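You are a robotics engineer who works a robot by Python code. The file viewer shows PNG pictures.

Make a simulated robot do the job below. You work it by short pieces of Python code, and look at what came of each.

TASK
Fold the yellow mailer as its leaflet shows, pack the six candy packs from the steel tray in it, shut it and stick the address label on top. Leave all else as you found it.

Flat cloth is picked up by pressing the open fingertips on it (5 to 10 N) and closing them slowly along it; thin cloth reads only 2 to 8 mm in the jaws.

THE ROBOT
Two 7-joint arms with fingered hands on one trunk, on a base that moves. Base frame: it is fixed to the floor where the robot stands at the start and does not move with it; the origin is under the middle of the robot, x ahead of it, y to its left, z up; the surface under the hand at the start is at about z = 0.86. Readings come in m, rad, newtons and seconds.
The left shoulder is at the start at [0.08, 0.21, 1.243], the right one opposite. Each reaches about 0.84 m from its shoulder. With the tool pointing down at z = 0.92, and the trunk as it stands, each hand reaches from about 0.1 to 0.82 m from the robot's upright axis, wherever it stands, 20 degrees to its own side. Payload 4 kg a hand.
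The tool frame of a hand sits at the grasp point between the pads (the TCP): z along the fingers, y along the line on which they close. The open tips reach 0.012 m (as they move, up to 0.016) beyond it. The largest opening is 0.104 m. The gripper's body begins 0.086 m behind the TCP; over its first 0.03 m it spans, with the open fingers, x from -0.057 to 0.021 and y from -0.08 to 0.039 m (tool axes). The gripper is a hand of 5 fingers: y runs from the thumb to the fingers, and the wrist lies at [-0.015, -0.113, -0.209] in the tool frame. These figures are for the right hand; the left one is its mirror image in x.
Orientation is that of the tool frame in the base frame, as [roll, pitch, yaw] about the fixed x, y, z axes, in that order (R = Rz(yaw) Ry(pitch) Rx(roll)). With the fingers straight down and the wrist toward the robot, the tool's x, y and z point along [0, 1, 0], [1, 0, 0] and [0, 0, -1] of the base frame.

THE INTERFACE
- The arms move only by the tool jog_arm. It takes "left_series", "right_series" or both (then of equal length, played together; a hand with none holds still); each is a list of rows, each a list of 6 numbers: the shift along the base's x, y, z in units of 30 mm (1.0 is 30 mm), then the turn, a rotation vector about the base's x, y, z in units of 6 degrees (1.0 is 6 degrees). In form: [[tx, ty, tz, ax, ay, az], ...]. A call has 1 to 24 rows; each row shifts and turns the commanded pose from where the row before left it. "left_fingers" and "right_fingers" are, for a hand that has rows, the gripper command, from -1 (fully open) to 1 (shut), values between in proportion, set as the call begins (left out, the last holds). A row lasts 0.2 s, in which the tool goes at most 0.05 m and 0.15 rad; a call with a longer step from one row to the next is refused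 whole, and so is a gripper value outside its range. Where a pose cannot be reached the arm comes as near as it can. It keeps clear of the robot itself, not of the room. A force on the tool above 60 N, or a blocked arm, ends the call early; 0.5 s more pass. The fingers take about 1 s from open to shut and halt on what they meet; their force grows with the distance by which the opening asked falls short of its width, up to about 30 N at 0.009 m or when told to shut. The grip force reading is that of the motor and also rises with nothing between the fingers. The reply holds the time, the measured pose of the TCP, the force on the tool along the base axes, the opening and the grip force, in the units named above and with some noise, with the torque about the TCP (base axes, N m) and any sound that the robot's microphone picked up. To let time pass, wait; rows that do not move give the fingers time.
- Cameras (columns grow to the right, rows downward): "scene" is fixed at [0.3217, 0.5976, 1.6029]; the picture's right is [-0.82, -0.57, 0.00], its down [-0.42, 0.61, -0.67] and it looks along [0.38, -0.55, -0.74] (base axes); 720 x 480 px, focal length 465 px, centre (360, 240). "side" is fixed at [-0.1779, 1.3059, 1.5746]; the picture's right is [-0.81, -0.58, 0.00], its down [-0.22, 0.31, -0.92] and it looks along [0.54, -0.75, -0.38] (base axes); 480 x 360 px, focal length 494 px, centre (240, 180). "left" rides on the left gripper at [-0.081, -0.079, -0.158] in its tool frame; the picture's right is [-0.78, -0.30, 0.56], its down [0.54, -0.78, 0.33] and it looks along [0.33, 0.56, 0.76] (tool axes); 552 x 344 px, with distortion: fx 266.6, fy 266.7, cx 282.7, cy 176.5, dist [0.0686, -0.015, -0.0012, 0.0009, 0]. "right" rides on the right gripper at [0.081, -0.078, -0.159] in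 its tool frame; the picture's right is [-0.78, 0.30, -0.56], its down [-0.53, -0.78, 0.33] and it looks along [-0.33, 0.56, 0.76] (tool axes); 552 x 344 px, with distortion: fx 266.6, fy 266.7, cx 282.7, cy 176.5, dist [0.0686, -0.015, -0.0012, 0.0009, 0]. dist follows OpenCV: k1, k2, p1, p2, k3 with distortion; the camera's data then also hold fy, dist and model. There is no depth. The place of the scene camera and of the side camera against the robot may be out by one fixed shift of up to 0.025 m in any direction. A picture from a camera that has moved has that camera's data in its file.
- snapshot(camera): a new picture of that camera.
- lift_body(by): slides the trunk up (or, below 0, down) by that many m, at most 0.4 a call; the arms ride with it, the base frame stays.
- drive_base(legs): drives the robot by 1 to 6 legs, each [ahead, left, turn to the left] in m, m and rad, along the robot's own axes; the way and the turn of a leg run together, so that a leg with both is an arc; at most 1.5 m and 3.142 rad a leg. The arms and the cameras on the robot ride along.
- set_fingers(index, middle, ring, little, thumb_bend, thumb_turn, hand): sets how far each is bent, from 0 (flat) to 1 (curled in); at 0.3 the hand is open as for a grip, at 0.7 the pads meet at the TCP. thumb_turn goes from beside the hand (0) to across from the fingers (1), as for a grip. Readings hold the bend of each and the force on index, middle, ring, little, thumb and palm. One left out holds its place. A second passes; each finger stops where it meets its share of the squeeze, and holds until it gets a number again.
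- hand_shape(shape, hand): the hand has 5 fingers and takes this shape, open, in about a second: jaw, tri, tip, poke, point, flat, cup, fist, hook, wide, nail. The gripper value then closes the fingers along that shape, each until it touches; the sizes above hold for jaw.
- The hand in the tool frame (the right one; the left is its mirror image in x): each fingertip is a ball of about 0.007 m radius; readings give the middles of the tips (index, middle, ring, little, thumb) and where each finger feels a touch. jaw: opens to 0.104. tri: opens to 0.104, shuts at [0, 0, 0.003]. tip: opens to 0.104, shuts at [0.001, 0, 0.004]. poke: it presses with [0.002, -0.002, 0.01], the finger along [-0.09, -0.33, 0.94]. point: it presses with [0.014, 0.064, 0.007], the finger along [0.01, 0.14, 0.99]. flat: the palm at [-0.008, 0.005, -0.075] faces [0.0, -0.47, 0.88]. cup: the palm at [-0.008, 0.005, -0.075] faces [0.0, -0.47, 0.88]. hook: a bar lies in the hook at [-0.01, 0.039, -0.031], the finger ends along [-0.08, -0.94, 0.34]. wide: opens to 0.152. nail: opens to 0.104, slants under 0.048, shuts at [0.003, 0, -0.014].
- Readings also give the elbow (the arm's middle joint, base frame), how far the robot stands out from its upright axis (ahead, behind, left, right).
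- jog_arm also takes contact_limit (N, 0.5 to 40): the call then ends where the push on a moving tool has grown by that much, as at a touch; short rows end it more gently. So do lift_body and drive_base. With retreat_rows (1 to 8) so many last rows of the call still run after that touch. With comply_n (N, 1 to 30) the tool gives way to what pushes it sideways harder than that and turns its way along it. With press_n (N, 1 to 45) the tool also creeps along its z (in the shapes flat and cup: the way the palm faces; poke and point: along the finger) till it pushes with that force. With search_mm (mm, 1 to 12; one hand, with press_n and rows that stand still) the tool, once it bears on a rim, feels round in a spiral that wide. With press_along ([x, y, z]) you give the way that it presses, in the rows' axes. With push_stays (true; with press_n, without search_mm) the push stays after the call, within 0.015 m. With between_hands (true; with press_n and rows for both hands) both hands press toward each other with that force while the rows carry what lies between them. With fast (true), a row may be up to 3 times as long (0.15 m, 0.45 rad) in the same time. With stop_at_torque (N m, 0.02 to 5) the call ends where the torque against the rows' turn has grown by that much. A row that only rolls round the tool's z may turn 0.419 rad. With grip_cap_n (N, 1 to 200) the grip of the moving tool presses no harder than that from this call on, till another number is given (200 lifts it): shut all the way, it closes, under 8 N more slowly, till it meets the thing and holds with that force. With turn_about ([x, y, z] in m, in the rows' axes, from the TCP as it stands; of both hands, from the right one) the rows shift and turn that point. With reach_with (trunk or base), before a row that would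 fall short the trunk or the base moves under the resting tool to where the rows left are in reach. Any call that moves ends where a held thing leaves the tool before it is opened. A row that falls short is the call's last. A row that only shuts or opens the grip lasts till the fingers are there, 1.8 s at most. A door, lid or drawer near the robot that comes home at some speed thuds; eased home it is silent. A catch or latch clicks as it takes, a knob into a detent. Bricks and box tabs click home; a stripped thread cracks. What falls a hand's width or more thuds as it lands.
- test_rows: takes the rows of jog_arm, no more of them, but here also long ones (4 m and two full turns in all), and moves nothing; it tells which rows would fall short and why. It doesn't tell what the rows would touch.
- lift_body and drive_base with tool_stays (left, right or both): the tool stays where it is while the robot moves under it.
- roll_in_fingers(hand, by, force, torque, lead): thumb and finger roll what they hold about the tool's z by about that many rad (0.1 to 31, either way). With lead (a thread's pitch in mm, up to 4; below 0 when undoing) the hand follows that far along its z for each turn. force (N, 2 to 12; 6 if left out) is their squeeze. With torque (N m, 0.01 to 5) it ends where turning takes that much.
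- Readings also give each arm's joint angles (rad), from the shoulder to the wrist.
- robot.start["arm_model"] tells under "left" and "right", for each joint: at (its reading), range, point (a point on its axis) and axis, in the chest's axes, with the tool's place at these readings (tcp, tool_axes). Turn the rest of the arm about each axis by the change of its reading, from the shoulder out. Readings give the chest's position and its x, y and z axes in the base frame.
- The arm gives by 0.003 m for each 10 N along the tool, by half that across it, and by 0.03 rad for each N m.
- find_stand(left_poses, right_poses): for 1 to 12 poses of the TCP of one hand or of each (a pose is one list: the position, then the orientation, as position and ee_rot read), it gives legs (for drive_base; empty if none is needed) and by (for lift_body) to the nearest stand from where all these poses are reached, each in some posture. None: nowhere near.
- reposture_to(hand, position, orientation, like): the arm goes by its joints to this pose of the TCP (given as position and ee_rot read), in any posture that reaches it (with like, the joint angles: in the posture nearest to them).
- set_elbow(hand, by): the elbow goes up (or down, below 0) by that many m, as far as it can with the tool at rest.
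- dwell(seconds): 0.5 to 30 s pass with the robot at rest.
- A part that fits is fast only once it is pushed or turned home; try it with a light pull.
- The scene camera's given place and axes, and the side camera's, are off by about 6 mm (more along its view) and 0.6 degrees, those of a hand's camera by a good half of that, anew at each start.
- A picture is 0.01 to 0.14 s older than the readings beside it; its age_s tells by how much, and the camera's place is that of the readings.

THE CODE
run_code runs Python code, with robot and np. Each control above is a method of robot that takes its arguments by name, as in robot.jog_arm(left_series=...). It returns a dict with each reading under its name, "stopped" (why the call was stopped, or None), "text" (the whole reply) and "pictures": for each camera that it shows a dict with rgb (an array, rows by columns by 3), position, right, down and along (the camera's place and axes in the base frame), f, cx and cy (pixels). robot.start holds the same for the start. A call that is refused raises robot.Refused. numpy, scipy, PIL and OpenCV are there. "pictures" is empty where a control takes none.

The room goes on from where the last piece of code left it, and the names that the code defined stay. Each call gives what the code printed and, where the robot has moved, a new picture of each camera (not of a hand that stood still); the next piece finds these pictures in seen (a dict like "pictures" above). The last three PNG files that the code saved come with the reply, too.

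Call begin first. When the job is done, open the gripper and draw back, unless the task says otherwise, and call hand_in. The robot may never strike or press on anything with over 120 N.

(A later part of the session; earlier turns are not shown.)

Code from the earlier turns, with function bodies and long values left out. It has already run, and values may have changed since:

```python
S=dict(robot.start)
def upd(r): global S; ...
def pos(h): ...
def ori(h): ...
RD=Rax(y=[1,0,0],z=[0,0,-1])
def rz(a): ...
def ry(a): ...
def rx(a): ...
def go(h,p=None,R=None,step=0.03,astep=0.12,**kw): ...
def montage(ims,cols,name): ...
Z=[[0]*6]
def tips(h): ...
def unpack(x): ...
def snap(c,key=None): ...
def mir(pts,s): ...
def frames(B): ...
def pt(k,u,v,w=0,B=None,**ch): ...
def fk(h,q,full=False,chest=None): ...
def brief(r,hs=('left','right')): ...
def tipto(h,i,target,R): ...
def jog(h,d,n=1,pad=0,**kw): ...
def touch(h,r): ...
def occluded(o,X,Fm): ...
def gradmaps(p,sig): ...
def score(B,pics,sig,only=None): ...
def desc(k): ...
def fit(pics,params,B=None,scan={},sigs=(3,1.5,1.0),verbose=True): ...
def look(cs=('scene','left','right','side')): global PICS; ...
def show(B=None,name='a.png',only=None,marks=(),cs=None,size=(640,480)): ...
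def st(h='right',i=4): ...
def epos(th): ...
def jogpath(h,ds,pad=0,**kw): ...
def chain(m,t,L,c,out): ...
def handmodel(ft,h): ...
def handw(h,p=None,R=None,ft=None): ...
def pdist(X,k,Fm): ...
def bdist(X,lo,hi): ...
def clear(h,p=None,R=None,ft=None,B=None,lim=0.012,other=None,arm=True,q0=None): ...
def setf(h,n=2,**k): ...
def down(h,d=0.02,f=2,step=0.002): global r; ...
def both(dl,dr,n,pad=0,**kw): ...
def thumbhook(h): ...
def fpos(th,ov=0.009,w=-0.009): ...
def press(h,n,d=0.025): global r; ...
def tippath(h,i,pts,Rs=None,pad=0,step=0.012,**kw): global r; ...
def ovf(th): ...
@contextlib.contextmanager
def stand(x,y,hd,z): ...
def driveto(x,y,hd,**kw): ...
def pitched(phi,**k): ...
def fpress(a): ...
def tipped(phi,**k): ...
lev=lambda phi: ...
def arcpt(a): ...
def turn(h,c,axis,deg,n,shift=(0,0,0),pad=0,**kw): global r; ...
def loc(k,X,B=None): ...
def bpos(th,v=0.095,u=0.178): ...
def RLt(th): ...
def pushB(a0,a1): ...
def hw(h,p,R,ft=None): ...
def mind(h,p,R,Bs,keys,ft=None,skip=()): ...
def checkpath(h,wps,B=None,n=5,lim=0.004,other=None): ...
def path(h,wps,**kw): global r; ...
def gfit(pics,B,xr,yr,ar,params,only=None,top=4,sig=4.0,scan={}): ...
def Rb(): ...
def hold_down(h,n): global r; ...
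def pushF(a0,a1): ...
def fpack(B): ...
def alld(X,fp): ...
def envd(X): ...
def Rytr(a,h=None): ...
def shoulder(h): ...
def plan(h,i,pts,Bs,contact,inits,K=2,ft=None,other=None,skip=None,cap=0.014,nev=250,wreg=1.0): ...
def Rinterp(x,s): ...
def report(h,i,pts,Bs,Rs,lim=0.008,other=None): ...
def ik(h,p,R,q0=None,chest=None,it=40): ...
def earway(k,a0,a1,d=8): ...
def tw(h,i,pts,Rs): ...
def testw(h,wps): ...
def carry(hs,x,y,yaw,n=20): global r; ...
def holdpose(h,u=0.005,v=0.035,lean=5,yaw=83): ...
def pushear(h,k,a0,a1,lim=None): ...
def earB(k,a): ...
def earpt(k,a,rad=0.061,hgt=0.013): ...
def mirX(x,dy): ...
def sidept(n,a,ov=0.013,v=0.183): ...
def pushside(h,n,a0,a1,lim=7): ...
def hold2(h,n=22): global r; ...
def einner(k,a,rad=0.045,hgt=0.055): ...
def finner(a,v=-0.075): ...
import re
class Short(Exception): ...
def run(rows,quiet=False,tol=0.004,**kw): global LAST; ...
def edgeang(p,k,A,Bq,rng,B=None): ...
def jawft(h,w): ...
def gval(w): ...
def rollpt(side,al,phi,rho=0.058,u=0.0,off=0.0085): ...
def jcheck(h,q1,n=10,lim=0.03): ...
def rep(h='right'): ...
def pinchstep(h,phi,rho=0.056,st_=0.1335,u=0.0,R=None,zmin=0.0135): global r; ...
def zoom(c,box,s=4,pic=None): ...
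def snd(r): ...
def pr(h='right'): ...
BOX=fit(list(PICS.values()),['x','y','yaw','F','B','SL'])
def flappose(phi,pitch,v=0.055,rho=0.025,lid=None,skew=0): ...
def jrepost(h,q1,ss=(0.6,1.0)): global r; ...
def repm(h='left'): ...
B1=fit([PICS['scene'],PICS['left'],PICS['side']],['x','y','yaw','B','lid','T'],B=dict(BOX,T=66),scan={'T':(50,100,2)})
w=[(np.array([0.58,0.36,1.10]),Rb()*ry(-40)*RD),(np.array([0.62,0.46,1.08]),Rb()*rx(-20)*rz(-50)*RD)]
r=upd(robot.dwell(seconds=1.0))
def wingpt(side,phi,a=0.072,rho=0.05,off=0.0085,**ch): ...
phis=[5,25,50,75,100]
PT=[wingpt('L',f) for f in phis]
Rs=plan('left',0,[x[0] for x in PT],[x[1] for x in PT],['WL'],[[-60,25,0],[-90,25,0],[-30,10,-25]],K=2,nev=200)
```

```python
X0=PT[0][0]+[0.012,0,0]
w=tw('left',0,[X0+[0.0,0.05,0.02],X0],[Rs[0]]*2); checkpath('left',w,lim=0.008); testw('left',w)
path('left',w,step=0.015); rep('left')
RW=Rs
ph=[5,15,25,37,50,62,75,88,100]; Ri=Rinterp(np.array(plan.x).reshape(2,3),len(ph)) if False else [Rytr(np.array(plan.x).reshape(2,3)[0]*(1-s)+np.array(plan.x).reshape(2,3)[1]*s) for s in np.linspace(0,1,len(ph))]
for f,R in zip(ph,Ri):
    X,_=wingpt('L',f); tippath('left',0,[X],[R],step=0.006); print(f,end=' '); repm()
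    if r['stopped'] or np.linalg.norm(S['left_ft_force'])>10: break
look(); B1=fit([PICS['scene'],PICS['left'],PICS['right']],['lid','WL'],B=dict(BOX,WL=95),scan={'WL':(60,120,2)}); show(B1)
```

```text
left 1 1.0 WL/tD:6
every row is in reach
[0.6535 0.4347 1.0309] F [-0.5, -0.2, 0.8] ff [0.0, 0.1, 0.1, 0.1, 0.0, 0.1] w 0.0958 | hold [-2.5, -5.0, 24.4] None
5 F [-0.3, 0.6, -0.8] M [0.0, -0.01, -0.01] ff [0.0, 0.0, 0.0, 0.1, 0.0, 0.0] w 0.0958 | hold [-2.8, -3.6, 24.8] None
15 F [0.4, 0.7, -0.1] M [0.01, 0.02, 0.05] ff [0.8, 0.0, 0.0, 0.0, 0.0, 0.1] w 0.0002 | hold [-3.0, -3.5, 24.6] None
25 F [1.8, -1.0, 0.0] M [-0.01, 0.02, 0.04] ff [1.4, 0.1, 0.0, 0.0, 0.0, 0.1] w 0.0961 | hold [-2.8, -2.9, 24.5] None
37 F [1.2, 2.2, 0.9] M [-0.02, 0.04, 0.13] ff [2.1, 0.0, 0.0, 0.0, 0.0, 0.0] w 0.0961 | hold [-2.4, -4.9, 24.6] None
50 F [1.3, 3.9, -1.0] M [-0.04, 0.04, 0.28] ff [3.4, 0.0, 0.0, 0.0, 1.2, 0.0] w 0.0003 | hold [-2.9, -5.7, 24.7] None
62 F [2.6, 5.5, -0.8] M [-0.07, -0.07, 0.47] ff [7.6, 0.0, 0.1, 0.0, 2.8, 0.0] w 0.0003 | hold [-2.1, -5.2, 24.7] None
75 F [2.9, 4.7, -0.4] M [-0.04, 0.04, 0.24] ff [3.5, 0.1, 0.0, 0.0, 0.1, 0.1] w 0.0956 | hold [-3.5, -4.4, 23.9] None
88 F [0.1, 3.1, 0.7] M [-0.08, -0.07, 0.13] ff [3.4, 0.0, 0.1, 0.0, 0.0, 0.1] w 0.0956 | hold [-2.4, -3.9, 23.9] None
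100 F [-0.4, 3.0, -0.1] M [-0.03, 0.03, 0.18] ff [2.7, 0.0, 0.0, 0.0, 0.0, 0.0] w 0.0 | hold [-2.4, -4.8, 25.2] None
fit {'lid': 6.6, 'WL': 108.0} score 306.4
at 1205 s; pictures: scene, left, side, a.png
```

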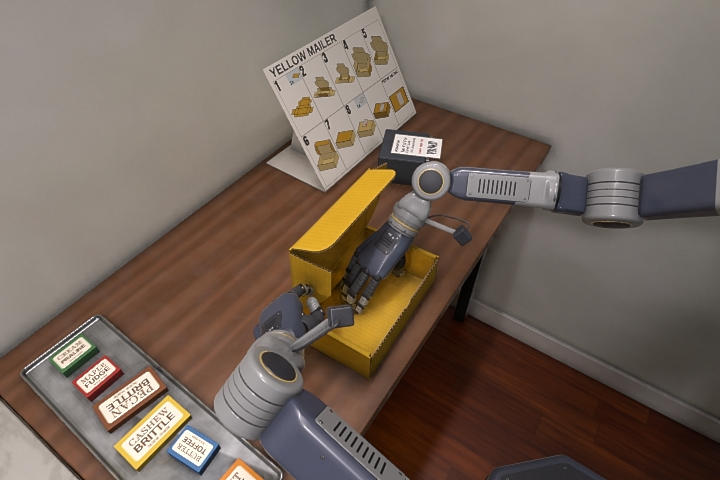

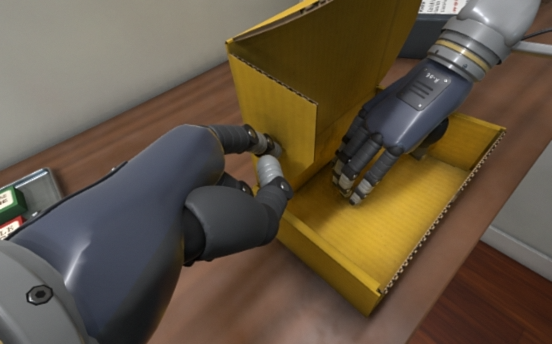

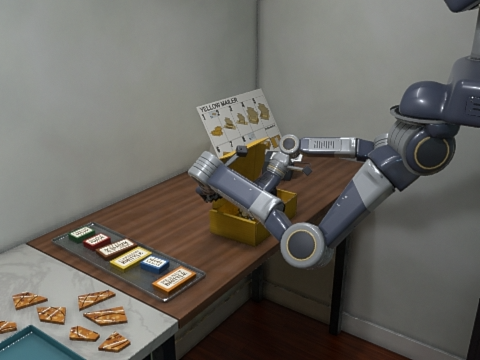

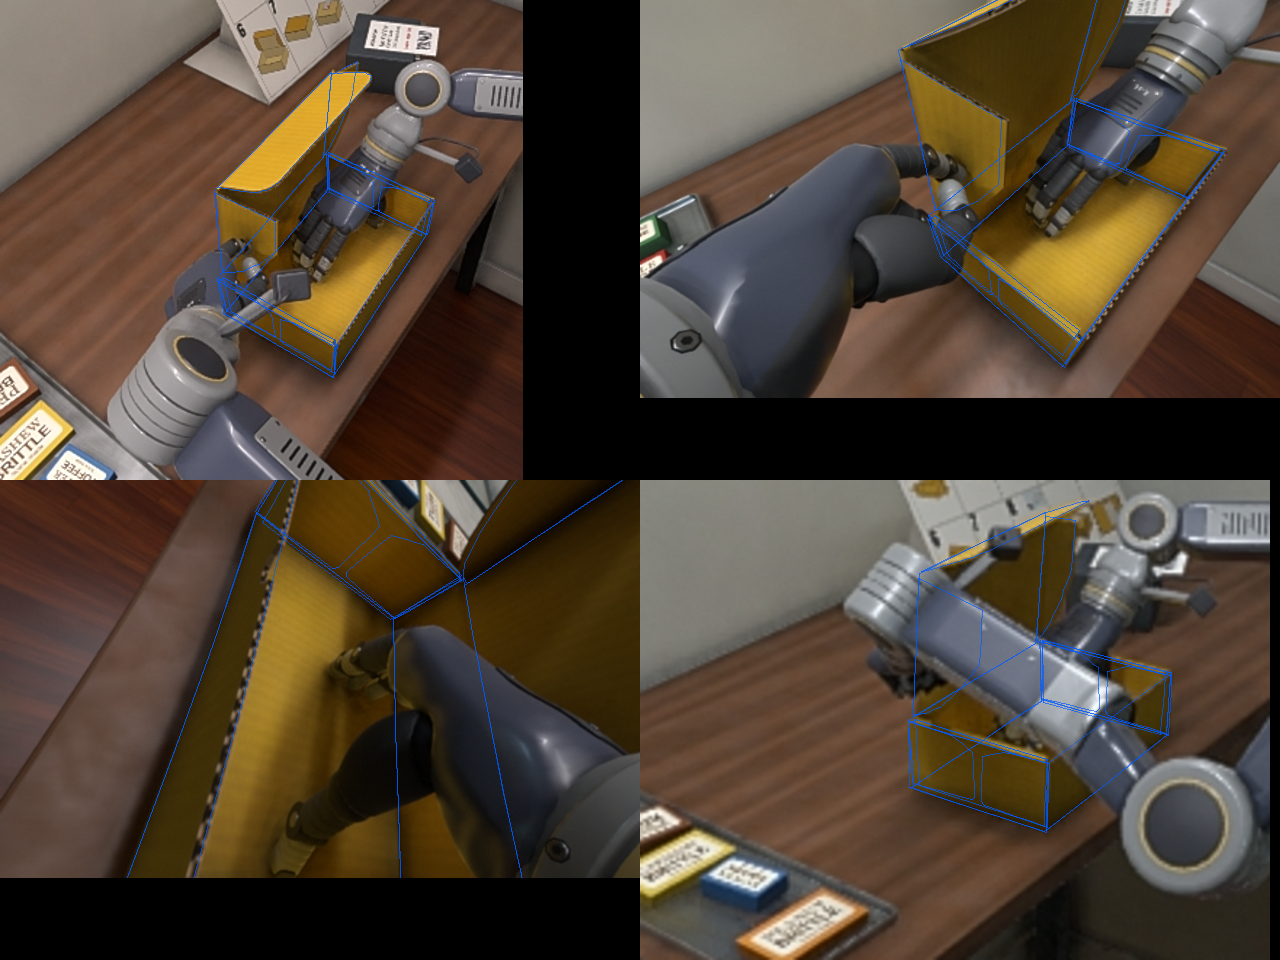

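```python
tippath('left',0,[tips('left')[0]+[0,0.03,0],tips('left')[0]+[-0.03,0.09,0.02]],step=0.008)
look(); B1=fit([PICS['scene'],PICS['left'],PICS['right']],['lid','WL','T','WR'],B=dict(BOX,WL=76,lid=4),scan={'WL':(60,120,2)}); show(B1)
BOX.update({k:B1[k] for k in('lid','WL','T','WR')})
for yaw,lean,v,u in [(66,4,0.04,-0.003),(55,6,0.04,-0.003),(45,8,0.04,0),(45,8,0.02,0),(35,8,0.03,0.002)]:
    p,R=holdpose('left',u=u,v=v,lean=lean,yaw=yaw); print(yaw,lean,v,u,clear('left',p+[0,0,0.003],R,ft=jawft('left',0.104),lim=0.02,other=(np.array([0.5,-0.2,1.1]),RD),q0=[0,0.6,-0.3,1.3,0.5,-1.2,-0.5]),clear.q.round(2))
```

```text
fit {'lid': 6.5, 'WL': 70.3, 'T': 60.6, 'WR': 5.7} score 326.4
66 4 0.04 -0.003 base/tD:3 table/tD:6 WL/wrist:7 IL/tD:13 B/lD:14 eFL/tD:16 SL/tD:19 [ 0.08  0.69 -0.33  1.02  0.72 -1.23 -0.98]
55 6 0.04 -0.003 base/tD:1 table/tD:4 B/lD:9 lid/lM:18 IL/tD:19 [ 0.06  0.6  -0.32  1.15  0.58 -1.14 -0.78]
45 8 0.04 0 base/tD:-1 table/tD:2 B/lD:5 lid/lM:14 [ 0.04  0.53 -0.3   1.23  0.45 -1.04 -0.57]
45 8 0.02 0 base/tD:-1 table/tD:2 B/lD:5 lid/lM:14 [-0.01  0.54 -0.32  1.21  0.42 -1.02 -0.52]
35 8 0.03 0.002 base/tD:-2 table/tD:1 B/lD:2 lid/lM:12 [-0.02  0.5  -0.3   1.26  0.28 -0.99 -0.31]
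at 1208 s; pictures: scene, left, side, a.png
```

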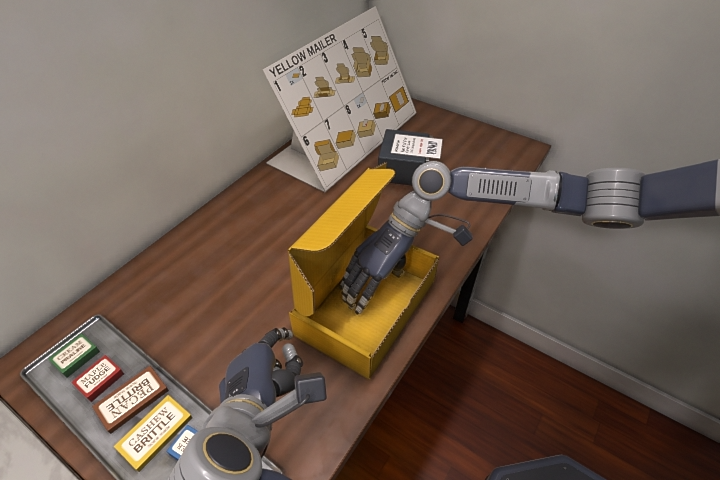

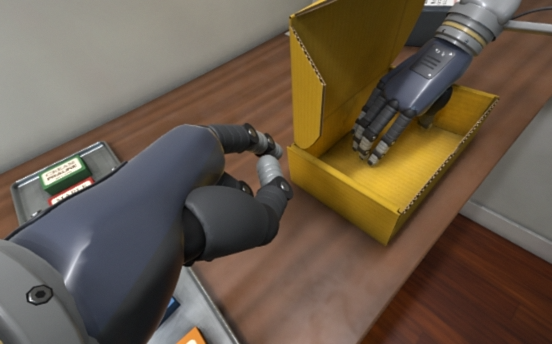

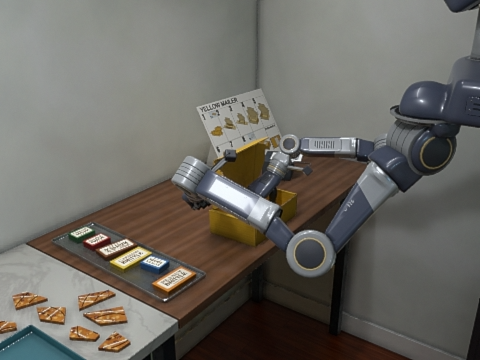

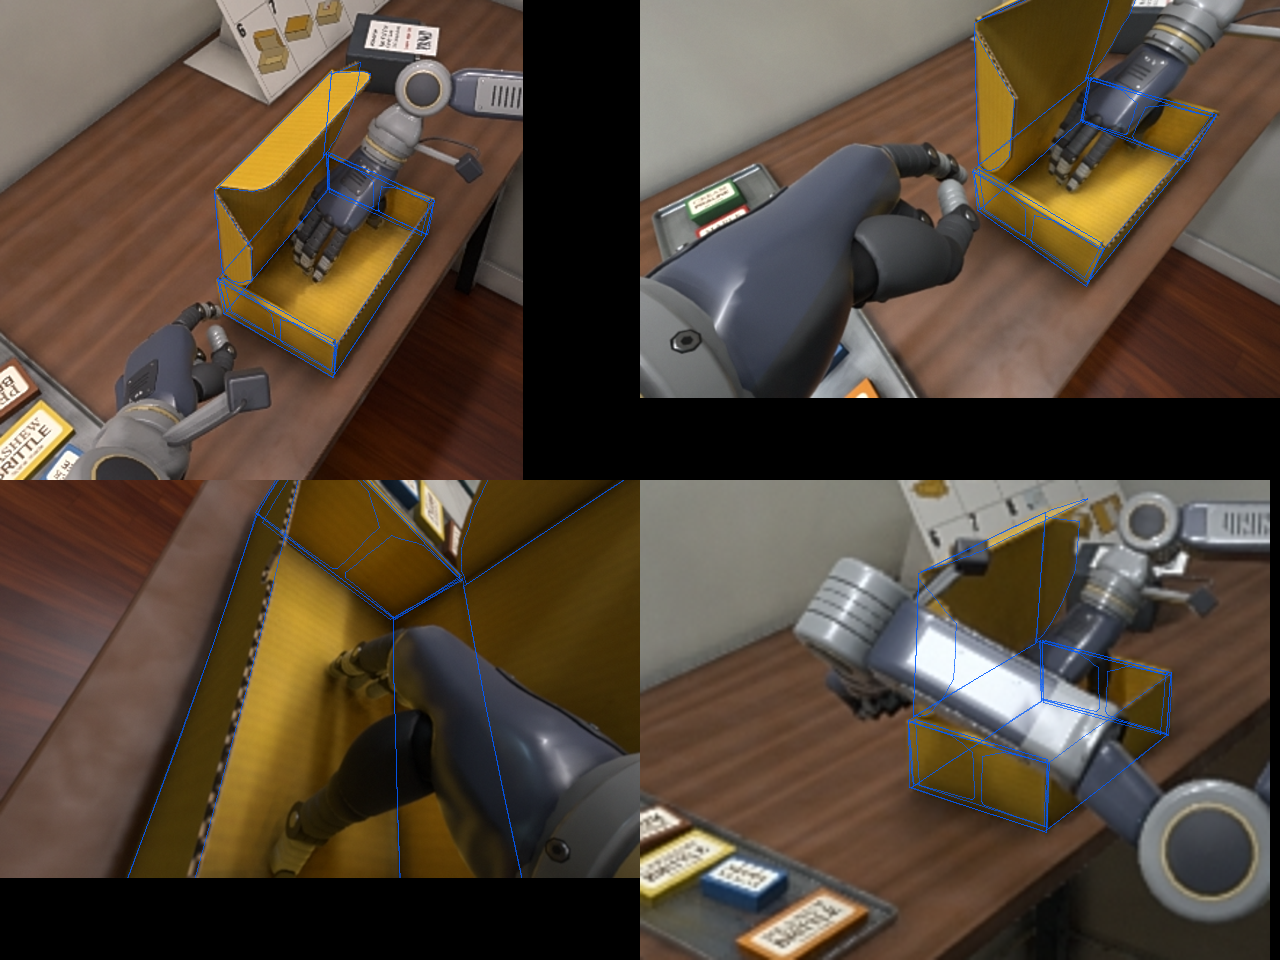

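```python
Rr=ori('right'); pr0=pos('right')
wr=[(pr0+[-0.002,0.004,0.02],Rr),(pr0+[-0.03,0.01,0.05],Rb()*ry(-10)*rz(60)*RD),(pr0+[-0.045,0.01,0.09],Rb()*ry(-12)*rz(55)*RD),(np.array([0.52,0.04,1.0]),Rb()*ry(-10)*rz(50)*RD),(np.array([0.58,-0.07,1.06]),Rb()*rx(20)*rz(45)*RD)]
checkpath('right',wr,lim=0.008); testw('right',wr)
```

```text
right 0 0.2 base/tD:2 table/tD:5 IR/tD:6
   right 0 0.4 IR/tD:6 base/tD:6
   right 0 0.6 IR/tD:7
   right 0 0.8 IR/tD:8
   right 1 1.0 F/tM:0
   right 2 0.2 F/tD:0
   right 2 0.4 F/tD:-1
   right 2 0.6 F/tD:-1
   right 2 0.8 F/tD:4
every row is in reach
at 1208 s; pictures: scene, side
```

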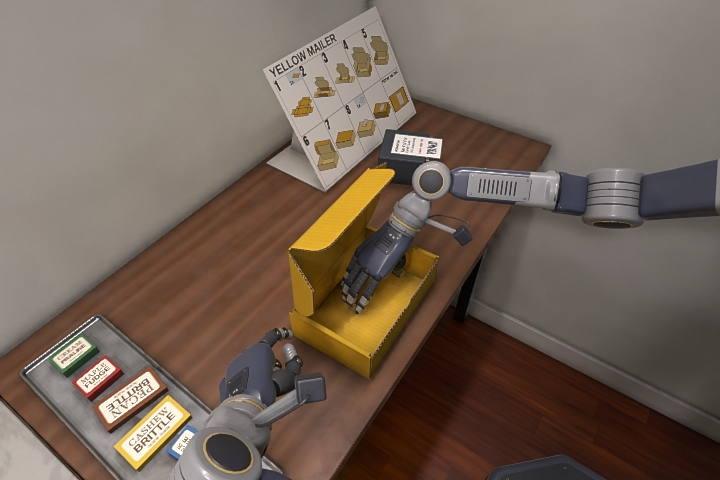

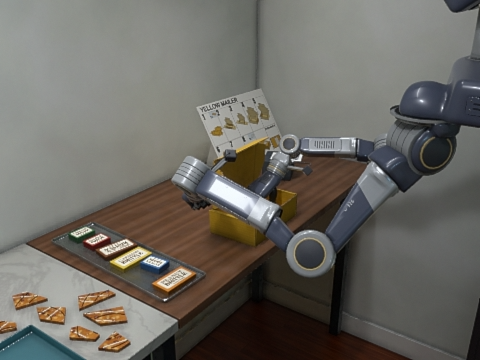

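```python
r=jog('right',(0,0.003,0.022),n=5,pad=1); brief(r,('right',))
Rr=ori('right'); pr0=pos('right')
wr=[(pr0+[-0.02,0.004,0.03],Rb()*ry(-8)*rz(76)*RD),(pr0+[-0.028,0.004,0.075],Rb()*ry(-10)*rz(72)*RD),(np.array([0.53,0.07,0.99]),Rb()*ry(-10)*rz(60)*RD),(np.array([0.57,-0.07,1.06]),Rb()*rx(20)*rz(45)*RD)]
checkpath('right',wr,lim=0.008)
```

```text
t 1209.2 stopped: None
  right [0.591, 0.1528, 0.8782] [178.8, 3.9, 170.1] F [-0.2, 0.0, 0.1] w 0.0973 ff [0.0, 0.0, 0.0, 0.1, 0.0, 0.0] elb [0.3, -0.1, 1.08]
at 1209 s; pictures: scene, right, side
```

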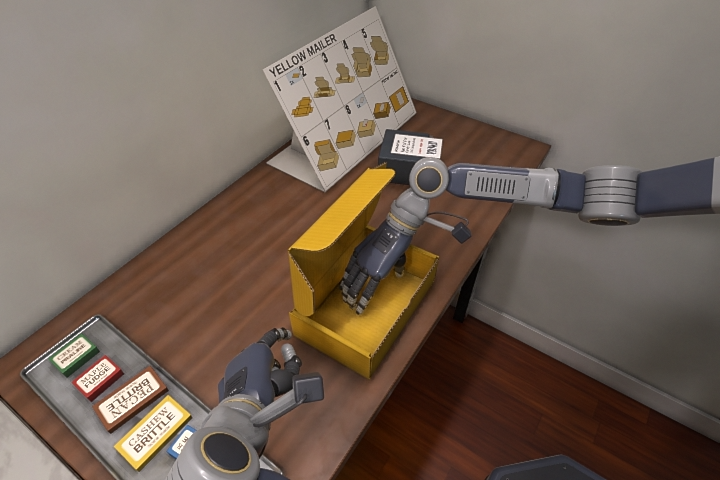

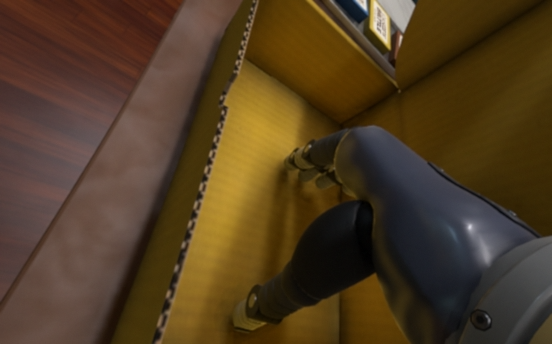

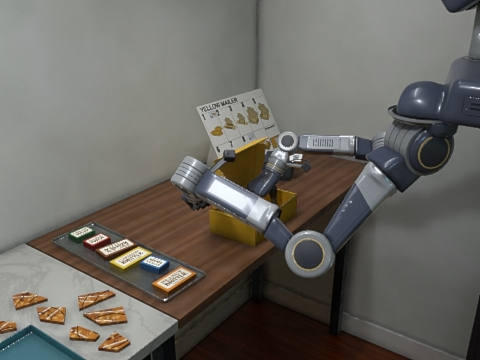

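```python
path('right',wr,step=0.015); brief(r,('right',)); print(S['right_joint angles'])
r=upd(robot.hand_shape(shape='point',hand='right'))
go('left',pos('left')+[-0.03,0.02,0.04],quiet=True)
r=upd(robot.hand_shape(shape='jaw',hand='left')); r=jog('left',(0,0,0),n=5,left_fingers=-1)
pHL,RHL=holdpose('left',u=-0.008,v=0.032,lean=6,yaw=58)
wl=[(np.array([0.52,0.33,1.02]),Rb()*ry(-12)*rz(-58)*RD),(pHL+[-0.025,0,0.095],Rb()*ry(-12)*rz(-62)*RD),(pHL+[-0.012,0,0.055],Rb()*ry(-9)*rz(-62)*RD),(pHL+[0,0,0.012],RHL)]
checkpath('left',wl,lim=0.008); testw('left',wl)
```

```text
t 1217.6 stopped: None
  right [0.5727, -0.073, 1.0599] [165.8, -14.0, 139.2] F [-0.4, -0.9, 0.0] w 0.0973 ff [0.0, 0.0, 0.0, 0.1, 0.0, 0.1] elb [0.24, -0.21, 1.09]
[0.763, 0.97, -0.635, 1.197, 1.389, -1.532, -0.686]
every row is in reach
at 1224 s; pictures: scene, right, left, side
```

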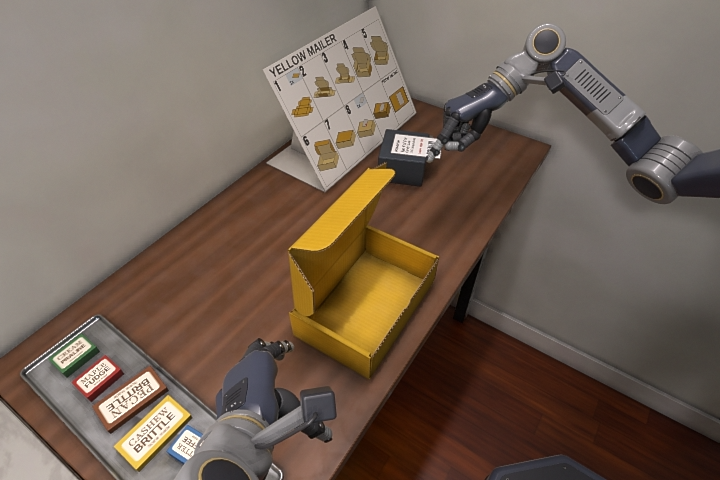

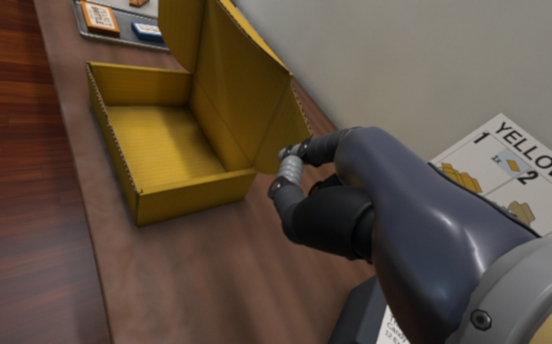

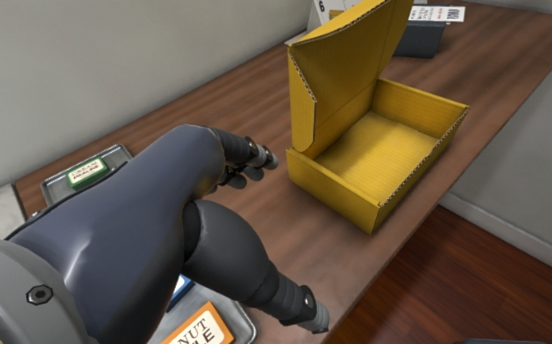

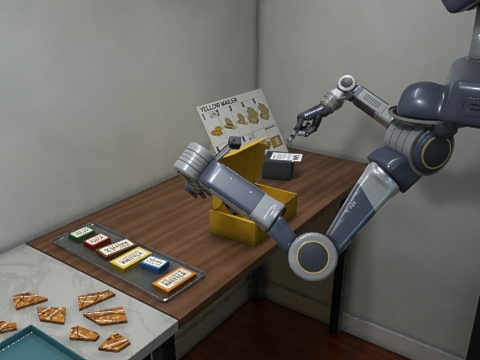

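```python
look(); BOX=fit([PICS['scene'],PICS['left'],PICS['right']],['x','y','yaw','F','B','lid','WL','T','WR'])
path('left',wl,step=0.018); hold2('left',22)
phis=[5,25,50,75,100]
PT=[wingpt('R',f) for f in phis]
Rs=plan('right',0,[x[0] for x in PT],[x[1] for x in PT],['WR'],[[31,5,38],[40,15,38]],K=2,nev=150)
for (X,B_),R in zip(PT,Rs): print(X.round(3),R.as_matrix()[:,2].round(2),clear('right',tipto('right',0,X,R),R,B=B_,lim=0.015),clear.q.round(2))
X0=PT[0][0]+[0.014,0,0]
w=tw('right',0,[X0+[0.0,-0.05,0.02],X0],[Rs[0]]*2); checkpath('right',w,lim=0.008); testw('right',w)
```

```text
fit {'x': 0.5959, 'y': 0.1878, 'yaw': 2.5, 'F': 88.6, 'B': 87.2, 'lid': 6.2, 'WL': 70.5, 'T': 62.4, 'WR': 6.8} score 418.1
t 1240.8 stopped: None
  left [0.5851, 0.2188, 0.8713] [178.2, -5.5, 34.7] F [-1.6, 0.2, 21.1] w 0.0935 ff [0.0, 2.2, 0.1, 0.1, 20.0, 0.0] elb [0.26, 0.47, 1.05]
   >> left_touch: [-, [0.007, 0.0619, 0.0122], -, -, [-0.0043, -0.0683, 0.0075]]
  stays [-0.3, -0.1, 22.1] [0.0, 2.3, 0.0, 0.0, 19.5, 0.0]
  init [31.0, 5.0, 38.0, 31.0, 5.0, 38.0] -> [25.0, -0.0, 44.0, 31.0, 5.0, 43.0] 0.6
  init [40.0, 15.0, 38.0, 40.0, 15.0, 38.0] -> [34.0, 9.0, 42.0, 35.0, 5.0, 39.0] 1.2
[0.685 0.029 1.006] [-0.3   0.63 -0.71] WR/iD:-0 [ 0.45  1.09 -0.59  0.57  1.46 -1.39 -0.41]
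[0.667 0.03  1.005] [-0.3   0.63 -0.72] WR/iD:0 [ 0.5   1.02 -0.6   0.71  1.45 -1.4  -0.38]
[0.647 0.039 1.004] [-0.29  0.63 -0.72] WR/iD:-0 [ 0.55  0.94 -0.62  0.86  1.43 -1.4  -0.33]
[0.633 0.056 1.003] [-0.28  0.63 -0.73] WR/iD:0 [ 0.56  0.87 -0.64  0.97  1.41 -1.38 -0.3 ]
[0.628 0.077 1.003] [-0.27  0.63 -0.73] WR/iD:0 [ 0.55  0.84 -0.65  1.03  1.4  -1.35 -0.27]
   right 1 1.0 WR/tD:4
every row is in reach
at 1244 s; pictures: scene, left, side
```

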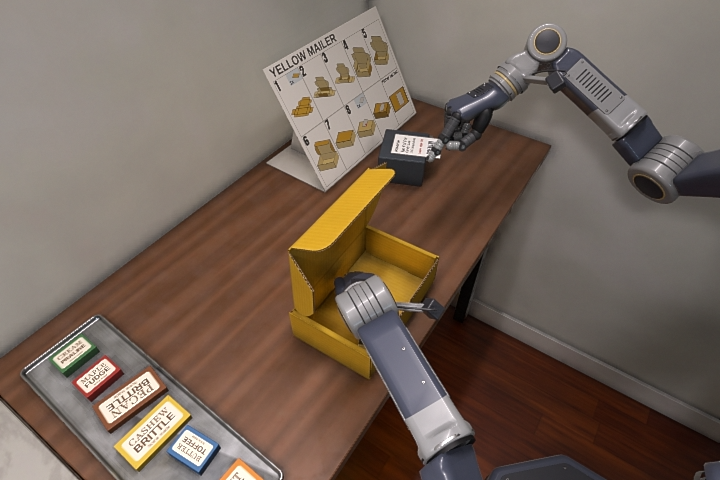

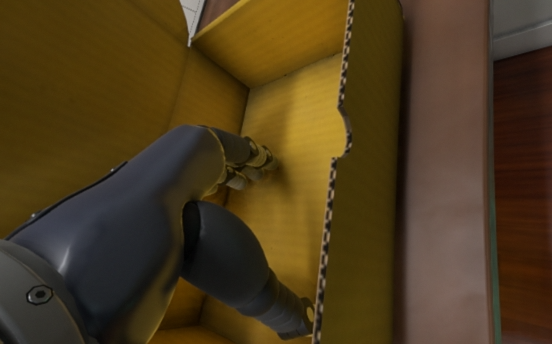

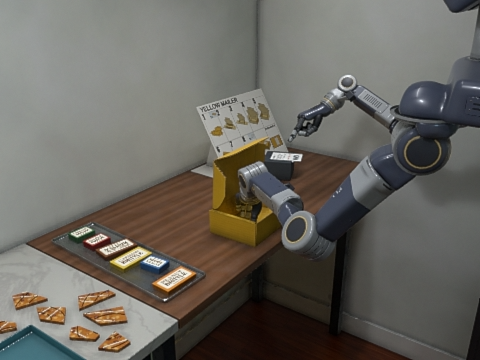

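```python
ax=ori('left').apply([1,0,0])
r=turn('left',tips('left')[4],ax,2.0,2,pad=2); print(S['left_finger forces'],S['left_ft_force'])
r=upd(robot.jog_arm(left_series=Z*5,press_n=23,push_stays=True)); print(S['left_finger forces'],S['left_ft_force'])
path('right',w,step=0.015); rep('right')
ph=[7,15,25,37,50,62,75,88,102]; xx=np.array(plan.x).reshape(2,3); Ri=[Rytr(xx[0]*(1-s)+xx[1]*s) for s in np.linspace(0,1,len(ph))]
for f,R in zip(ph,Ri):
    X,_=wingpt('R',f); tippath('right',0,[X],[R],step=0.006); print(f,end=' '); repm('right')
    if r['stopped'] or np.linalg.norm(S['right_ft_force'])>10: break
look(); B1=fit([PICS['scene'],PICS['left'],PICS['right']],['x','y','yaw','lid','WR'],B=dict(BOX,WR=100),scan={'WR':(60,120,2)}); show(B1)
```

```text
[0.1, 10.2, 0.0, 0.1, 14.1, 0.0] [-3.8, 3.2, 23.0]
[0.0, 11.5, 0.0, 0.0, 11.5, 0.0] [-3.8, 3.5, 23.6]
[ 0.6648 -0.0535  1.0307] F [-0.2, 0.6, -0.5] ff [0.1, 0.0, 0.0, 0.1, 0.0, 0.1] w 0.0003 | hold [-5.4, 3.5, 21.8] None
7 F [1.2, -0.1, -0.9] M [-0.03, 0.0, -0.04] ff [0.5, 0.1, 0.0, 0.0, 0.0, 0.1] w 0.0003 | hold [-4.5, 2.7, 21.9] None
15 F [0.4, 0.2, 0.3] M [-0.03, -0.01, -0.07] ff [0.7, 0.0, 0.0, 0.1, 0.0, 0.0] w 0.0003 | hold [-5.3, 3.0, 21.8] None
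25 F [1.3, 0.0, 0.8] M [0.02, 0.0, -0.09] ff [1.7, 0.0, 0.0, 0.0, 0.1, 0.0] w 0.0003 | hold [-5.9, 3.8, 22.8] None
37 F [3.1, -1.1, -0.2] M [-0.01, 0.07, -0.18] ff [2.9, 0.0, 0.0, 0.0, 0.0, 0.0] w 0.0958 | hold [-5.1, 3.3, 22.6] None
50 F [2.0, -3.8, 0.5] M [0.06, 0.0, -0.21] ff [3.1, 0.0, 0.1, 0.0, 0.1, 0.0] w 0.0958 | hold [-4.4, 4.0, 21.4] None
62 F [2.5, -2.6, -0.7] M [-0.01, 0.04, -0.22] ff [3.3, 0.1, 0.1, 0.0, 0.0, 0.1] w 0.0001 | hold [-4.9, 5.1, 21.9] None
75 F [2.3, -2.8, -0.3] M [0.01, 0.06, -0.22] ff [2.8, 0.0, 0.1, 0.0, 0.0, 0.0] w 0.0958 | hold [-6.3, 3.6, 22.2] None
88 F [1.2, -1.8, 0.7] M [0.02, -0.02, -0.15] ff [2.3, 0.1, 0.0, 0.0, 0.1, 0.0] w 0.0958 | hold [-5.7, 3.8, 22.6] None
102 F [0.3, -1.7, 1.0] M [0.08, -0.06, -0.07] ff [1.8, 0.0, 0.0, 0.0, 0.0, 0.1] w 0.0958 | hold [-5.0, 3.9, 21.0] None
fit {'x': 0.5953, 'y': 0.1873, 'yaw': 2.4, 'lid': 6.1, 'WR': 106.5} score 260.3
at 1263 s; pictures: scene, right, side, a.png
```

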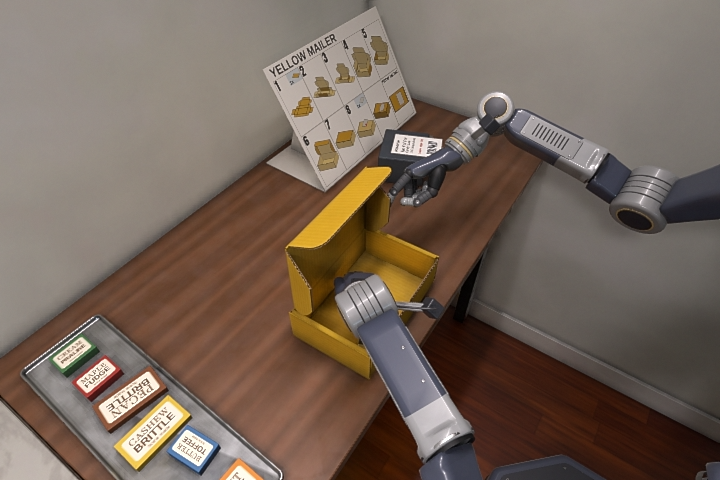

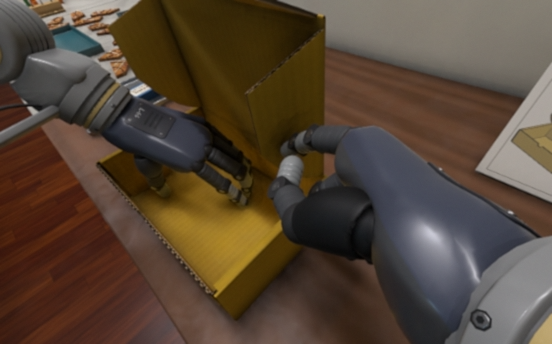

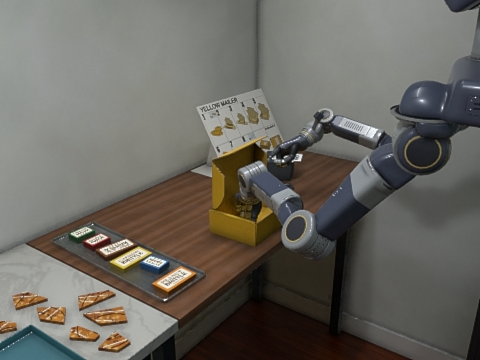

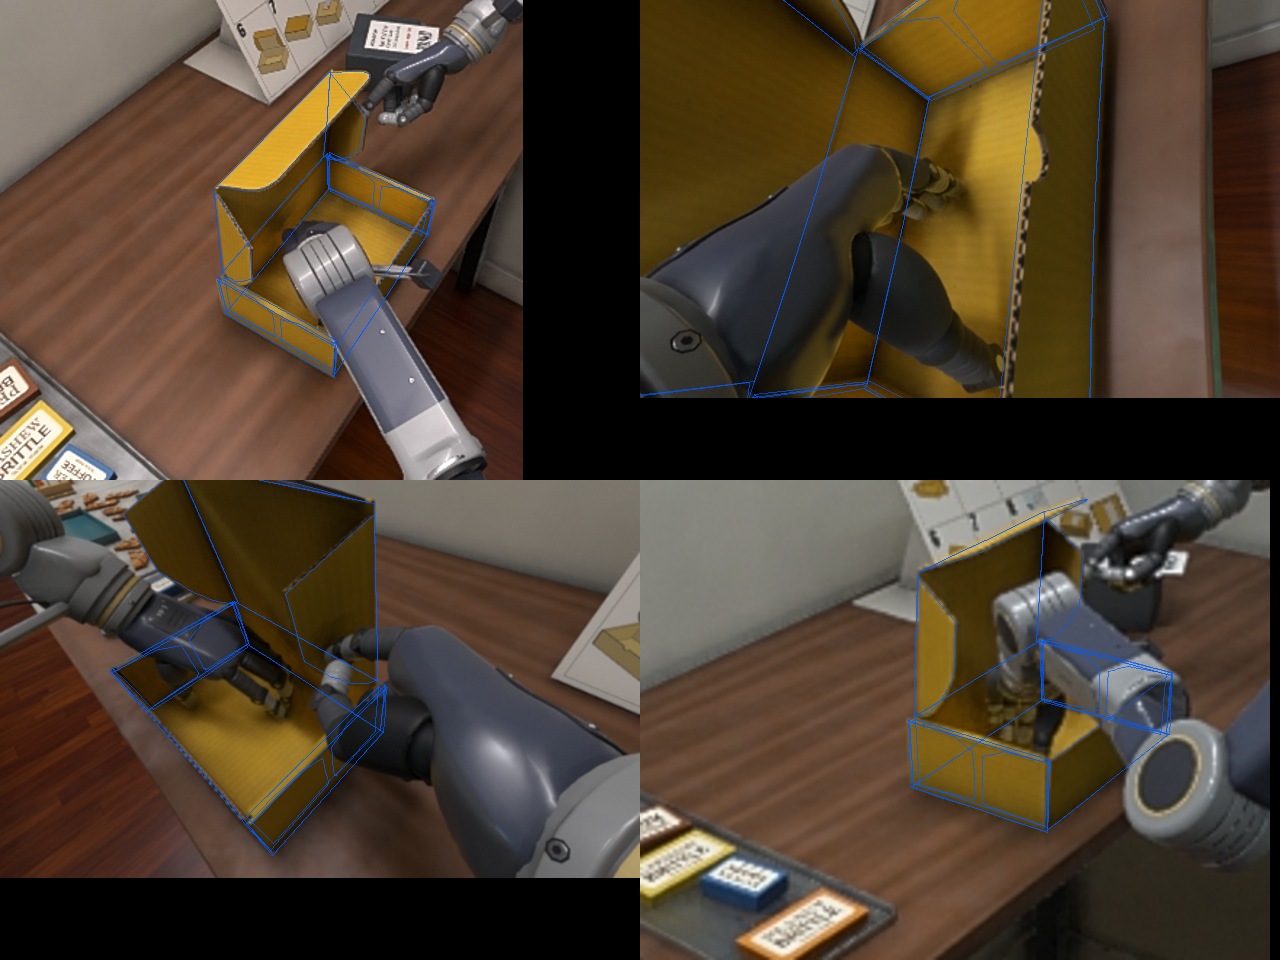

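```python
tippath('right',0,[tips('right')[0]+[0,-0.03,0],tips('right')[0]+[-0.03,-0.09,0.03]],step=0.008)
r=jog('left',(0,0,0.024),n=5,pad=1); brief(r,('left',))
BOX.update(WR=70)
p0=pos('left')
wl=[(p0+[-0.012,0,0.04],Rb()*ry(-9)*rz(-62)*RD),(p0+[-0.025,0,0.085],Rb()*ry(-12)*rz(-62)*RD),(np.array([0.52,0.33,1.02]),Rb()*ry(-12)*rz(-50)*RD),(np.array([0.60,0.52,1.06]),rz(0)*RD)]
checkpath('left',wl,lim=0.008); testw('left',wl)
```

```text
t 1270.1 stopped: None
  left [0.5858, 0.219, 0.8829] [178.8, -5.2, 34.4] F [-1.2, 0.0, -0.2] w 0.0954 ff [0.0, 0.0, 0.0, 0.0, 0.0, 0.0] elb [0.26, 0.47, 1.05]
every row is in reach
at 1271 s; pictures: scene, right, left, side
```

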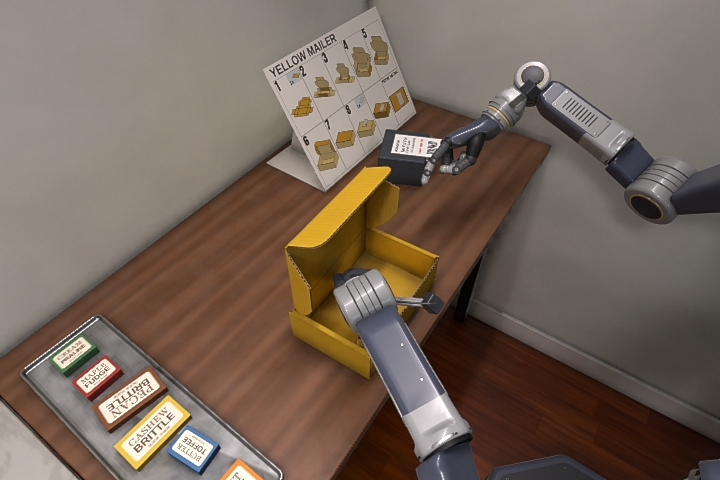

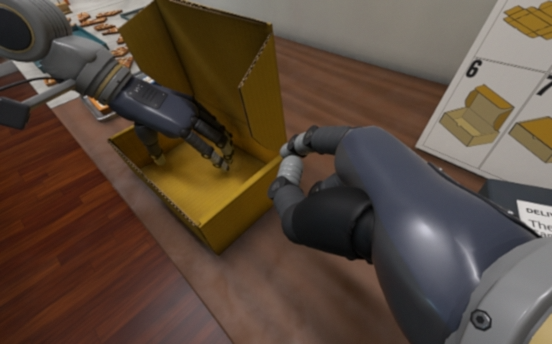

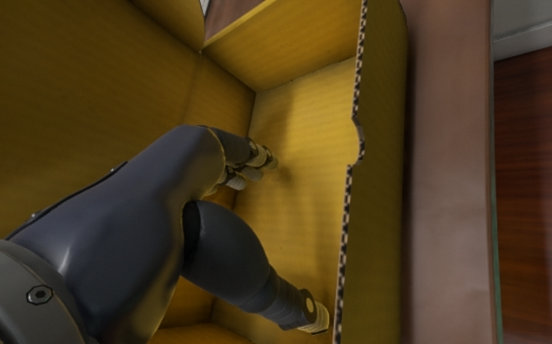

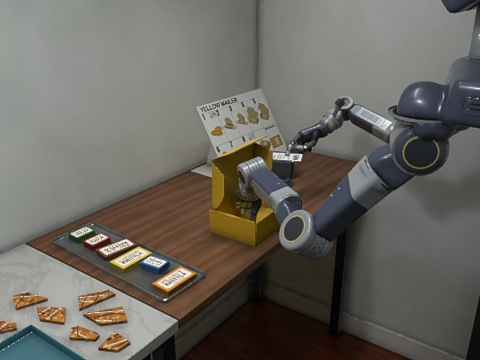

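```python
path('left',wl,step=0.018)
TP=[]
for p in [(0.58,0.62,1.0),(0.72,0.64,0.98)]:
    go('left',p,RD,step=0.02,quiet=True); TP.append(snap('left'))
print(S['left_joint angles'])
look(); BOX=fit([PICS['scene'],PICS['right']],['x','y','yaw','lid','WL','T','WR'])
montage([zoom(None,(0,0,552,344),1.6,pic=p) for p in TP]+[zoom('scene',(0,290,300,480),2.9)],2,'a.png')
```

```text
[0.525, 1.382, -0.565, 0.12, 0.899, -0.911, -0.585]
fit {'x': 0.5963, 'y': 0.1876, 'yaw': 2.1, 'lid': 4.8, 'WL': 69.4, 'T': 60.2, 'WR': 76.8} score 259.6
at 1286 s; pictures: scene, left, side, a.png
```

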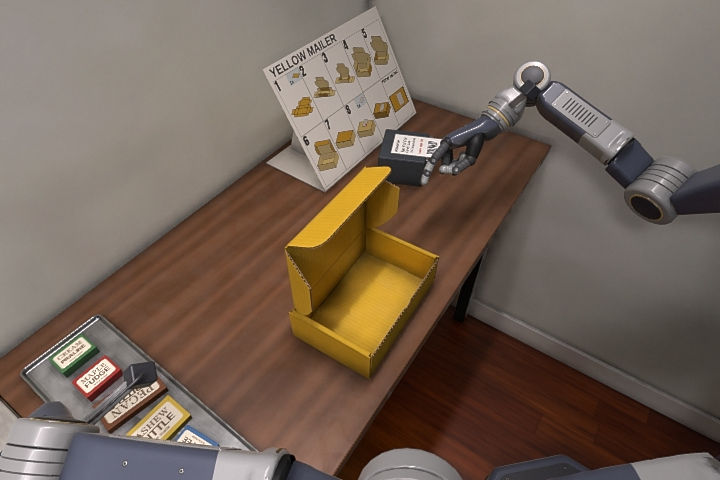

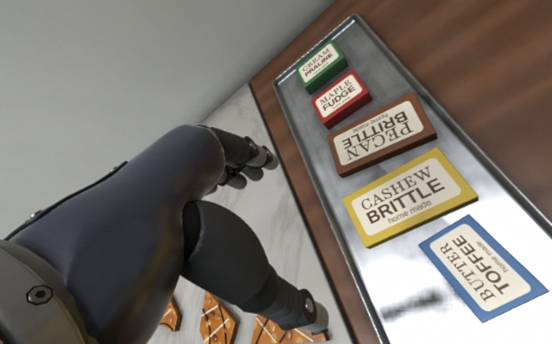

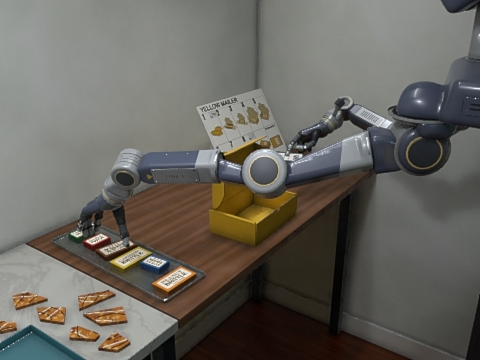

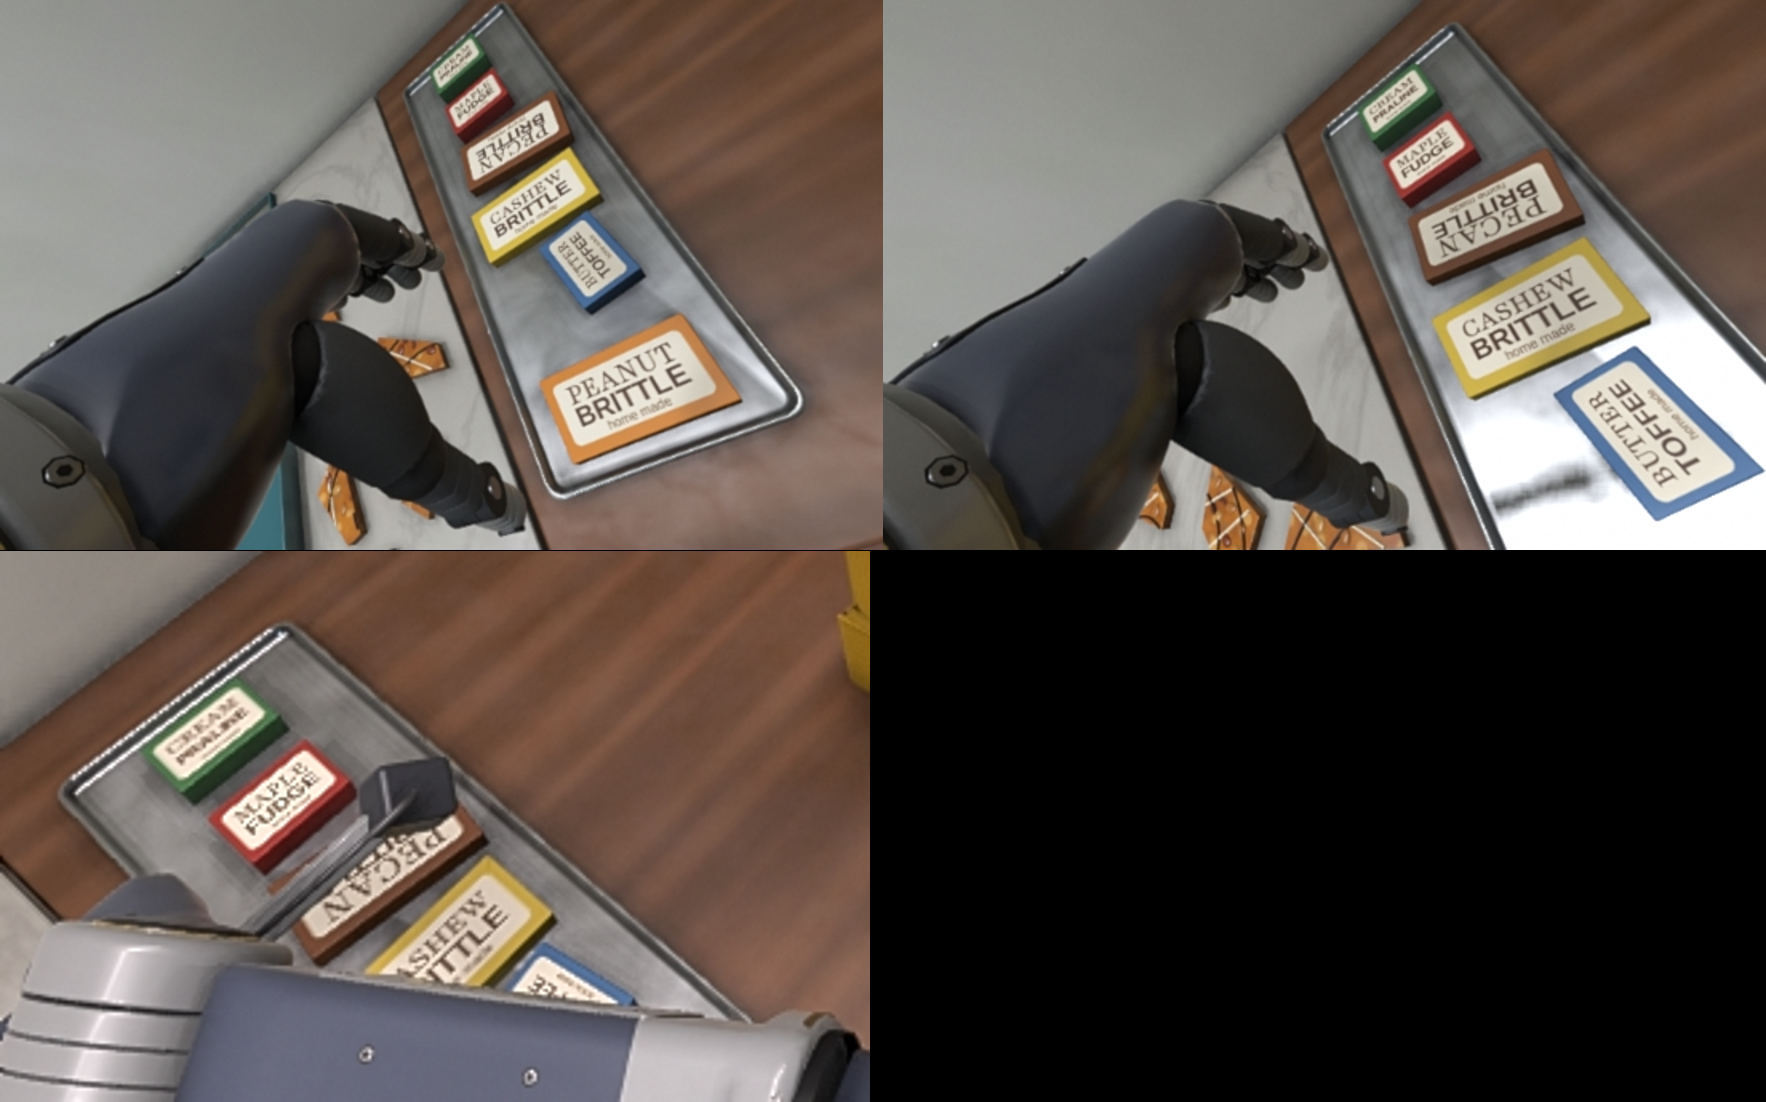

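```python
go('left',(0.50,0.40,1.02),RD,step=0.025,quiet=True); TP.append(snap('left')); print(S['left_joint angles'])
sc=snap('scene'); sd=snap('side')
```

```text
[0.843, 0.695, -0.939, 1.93, 0.443, -1.649, 0.363]
at 1293 s; pictures: scene, left, side
```

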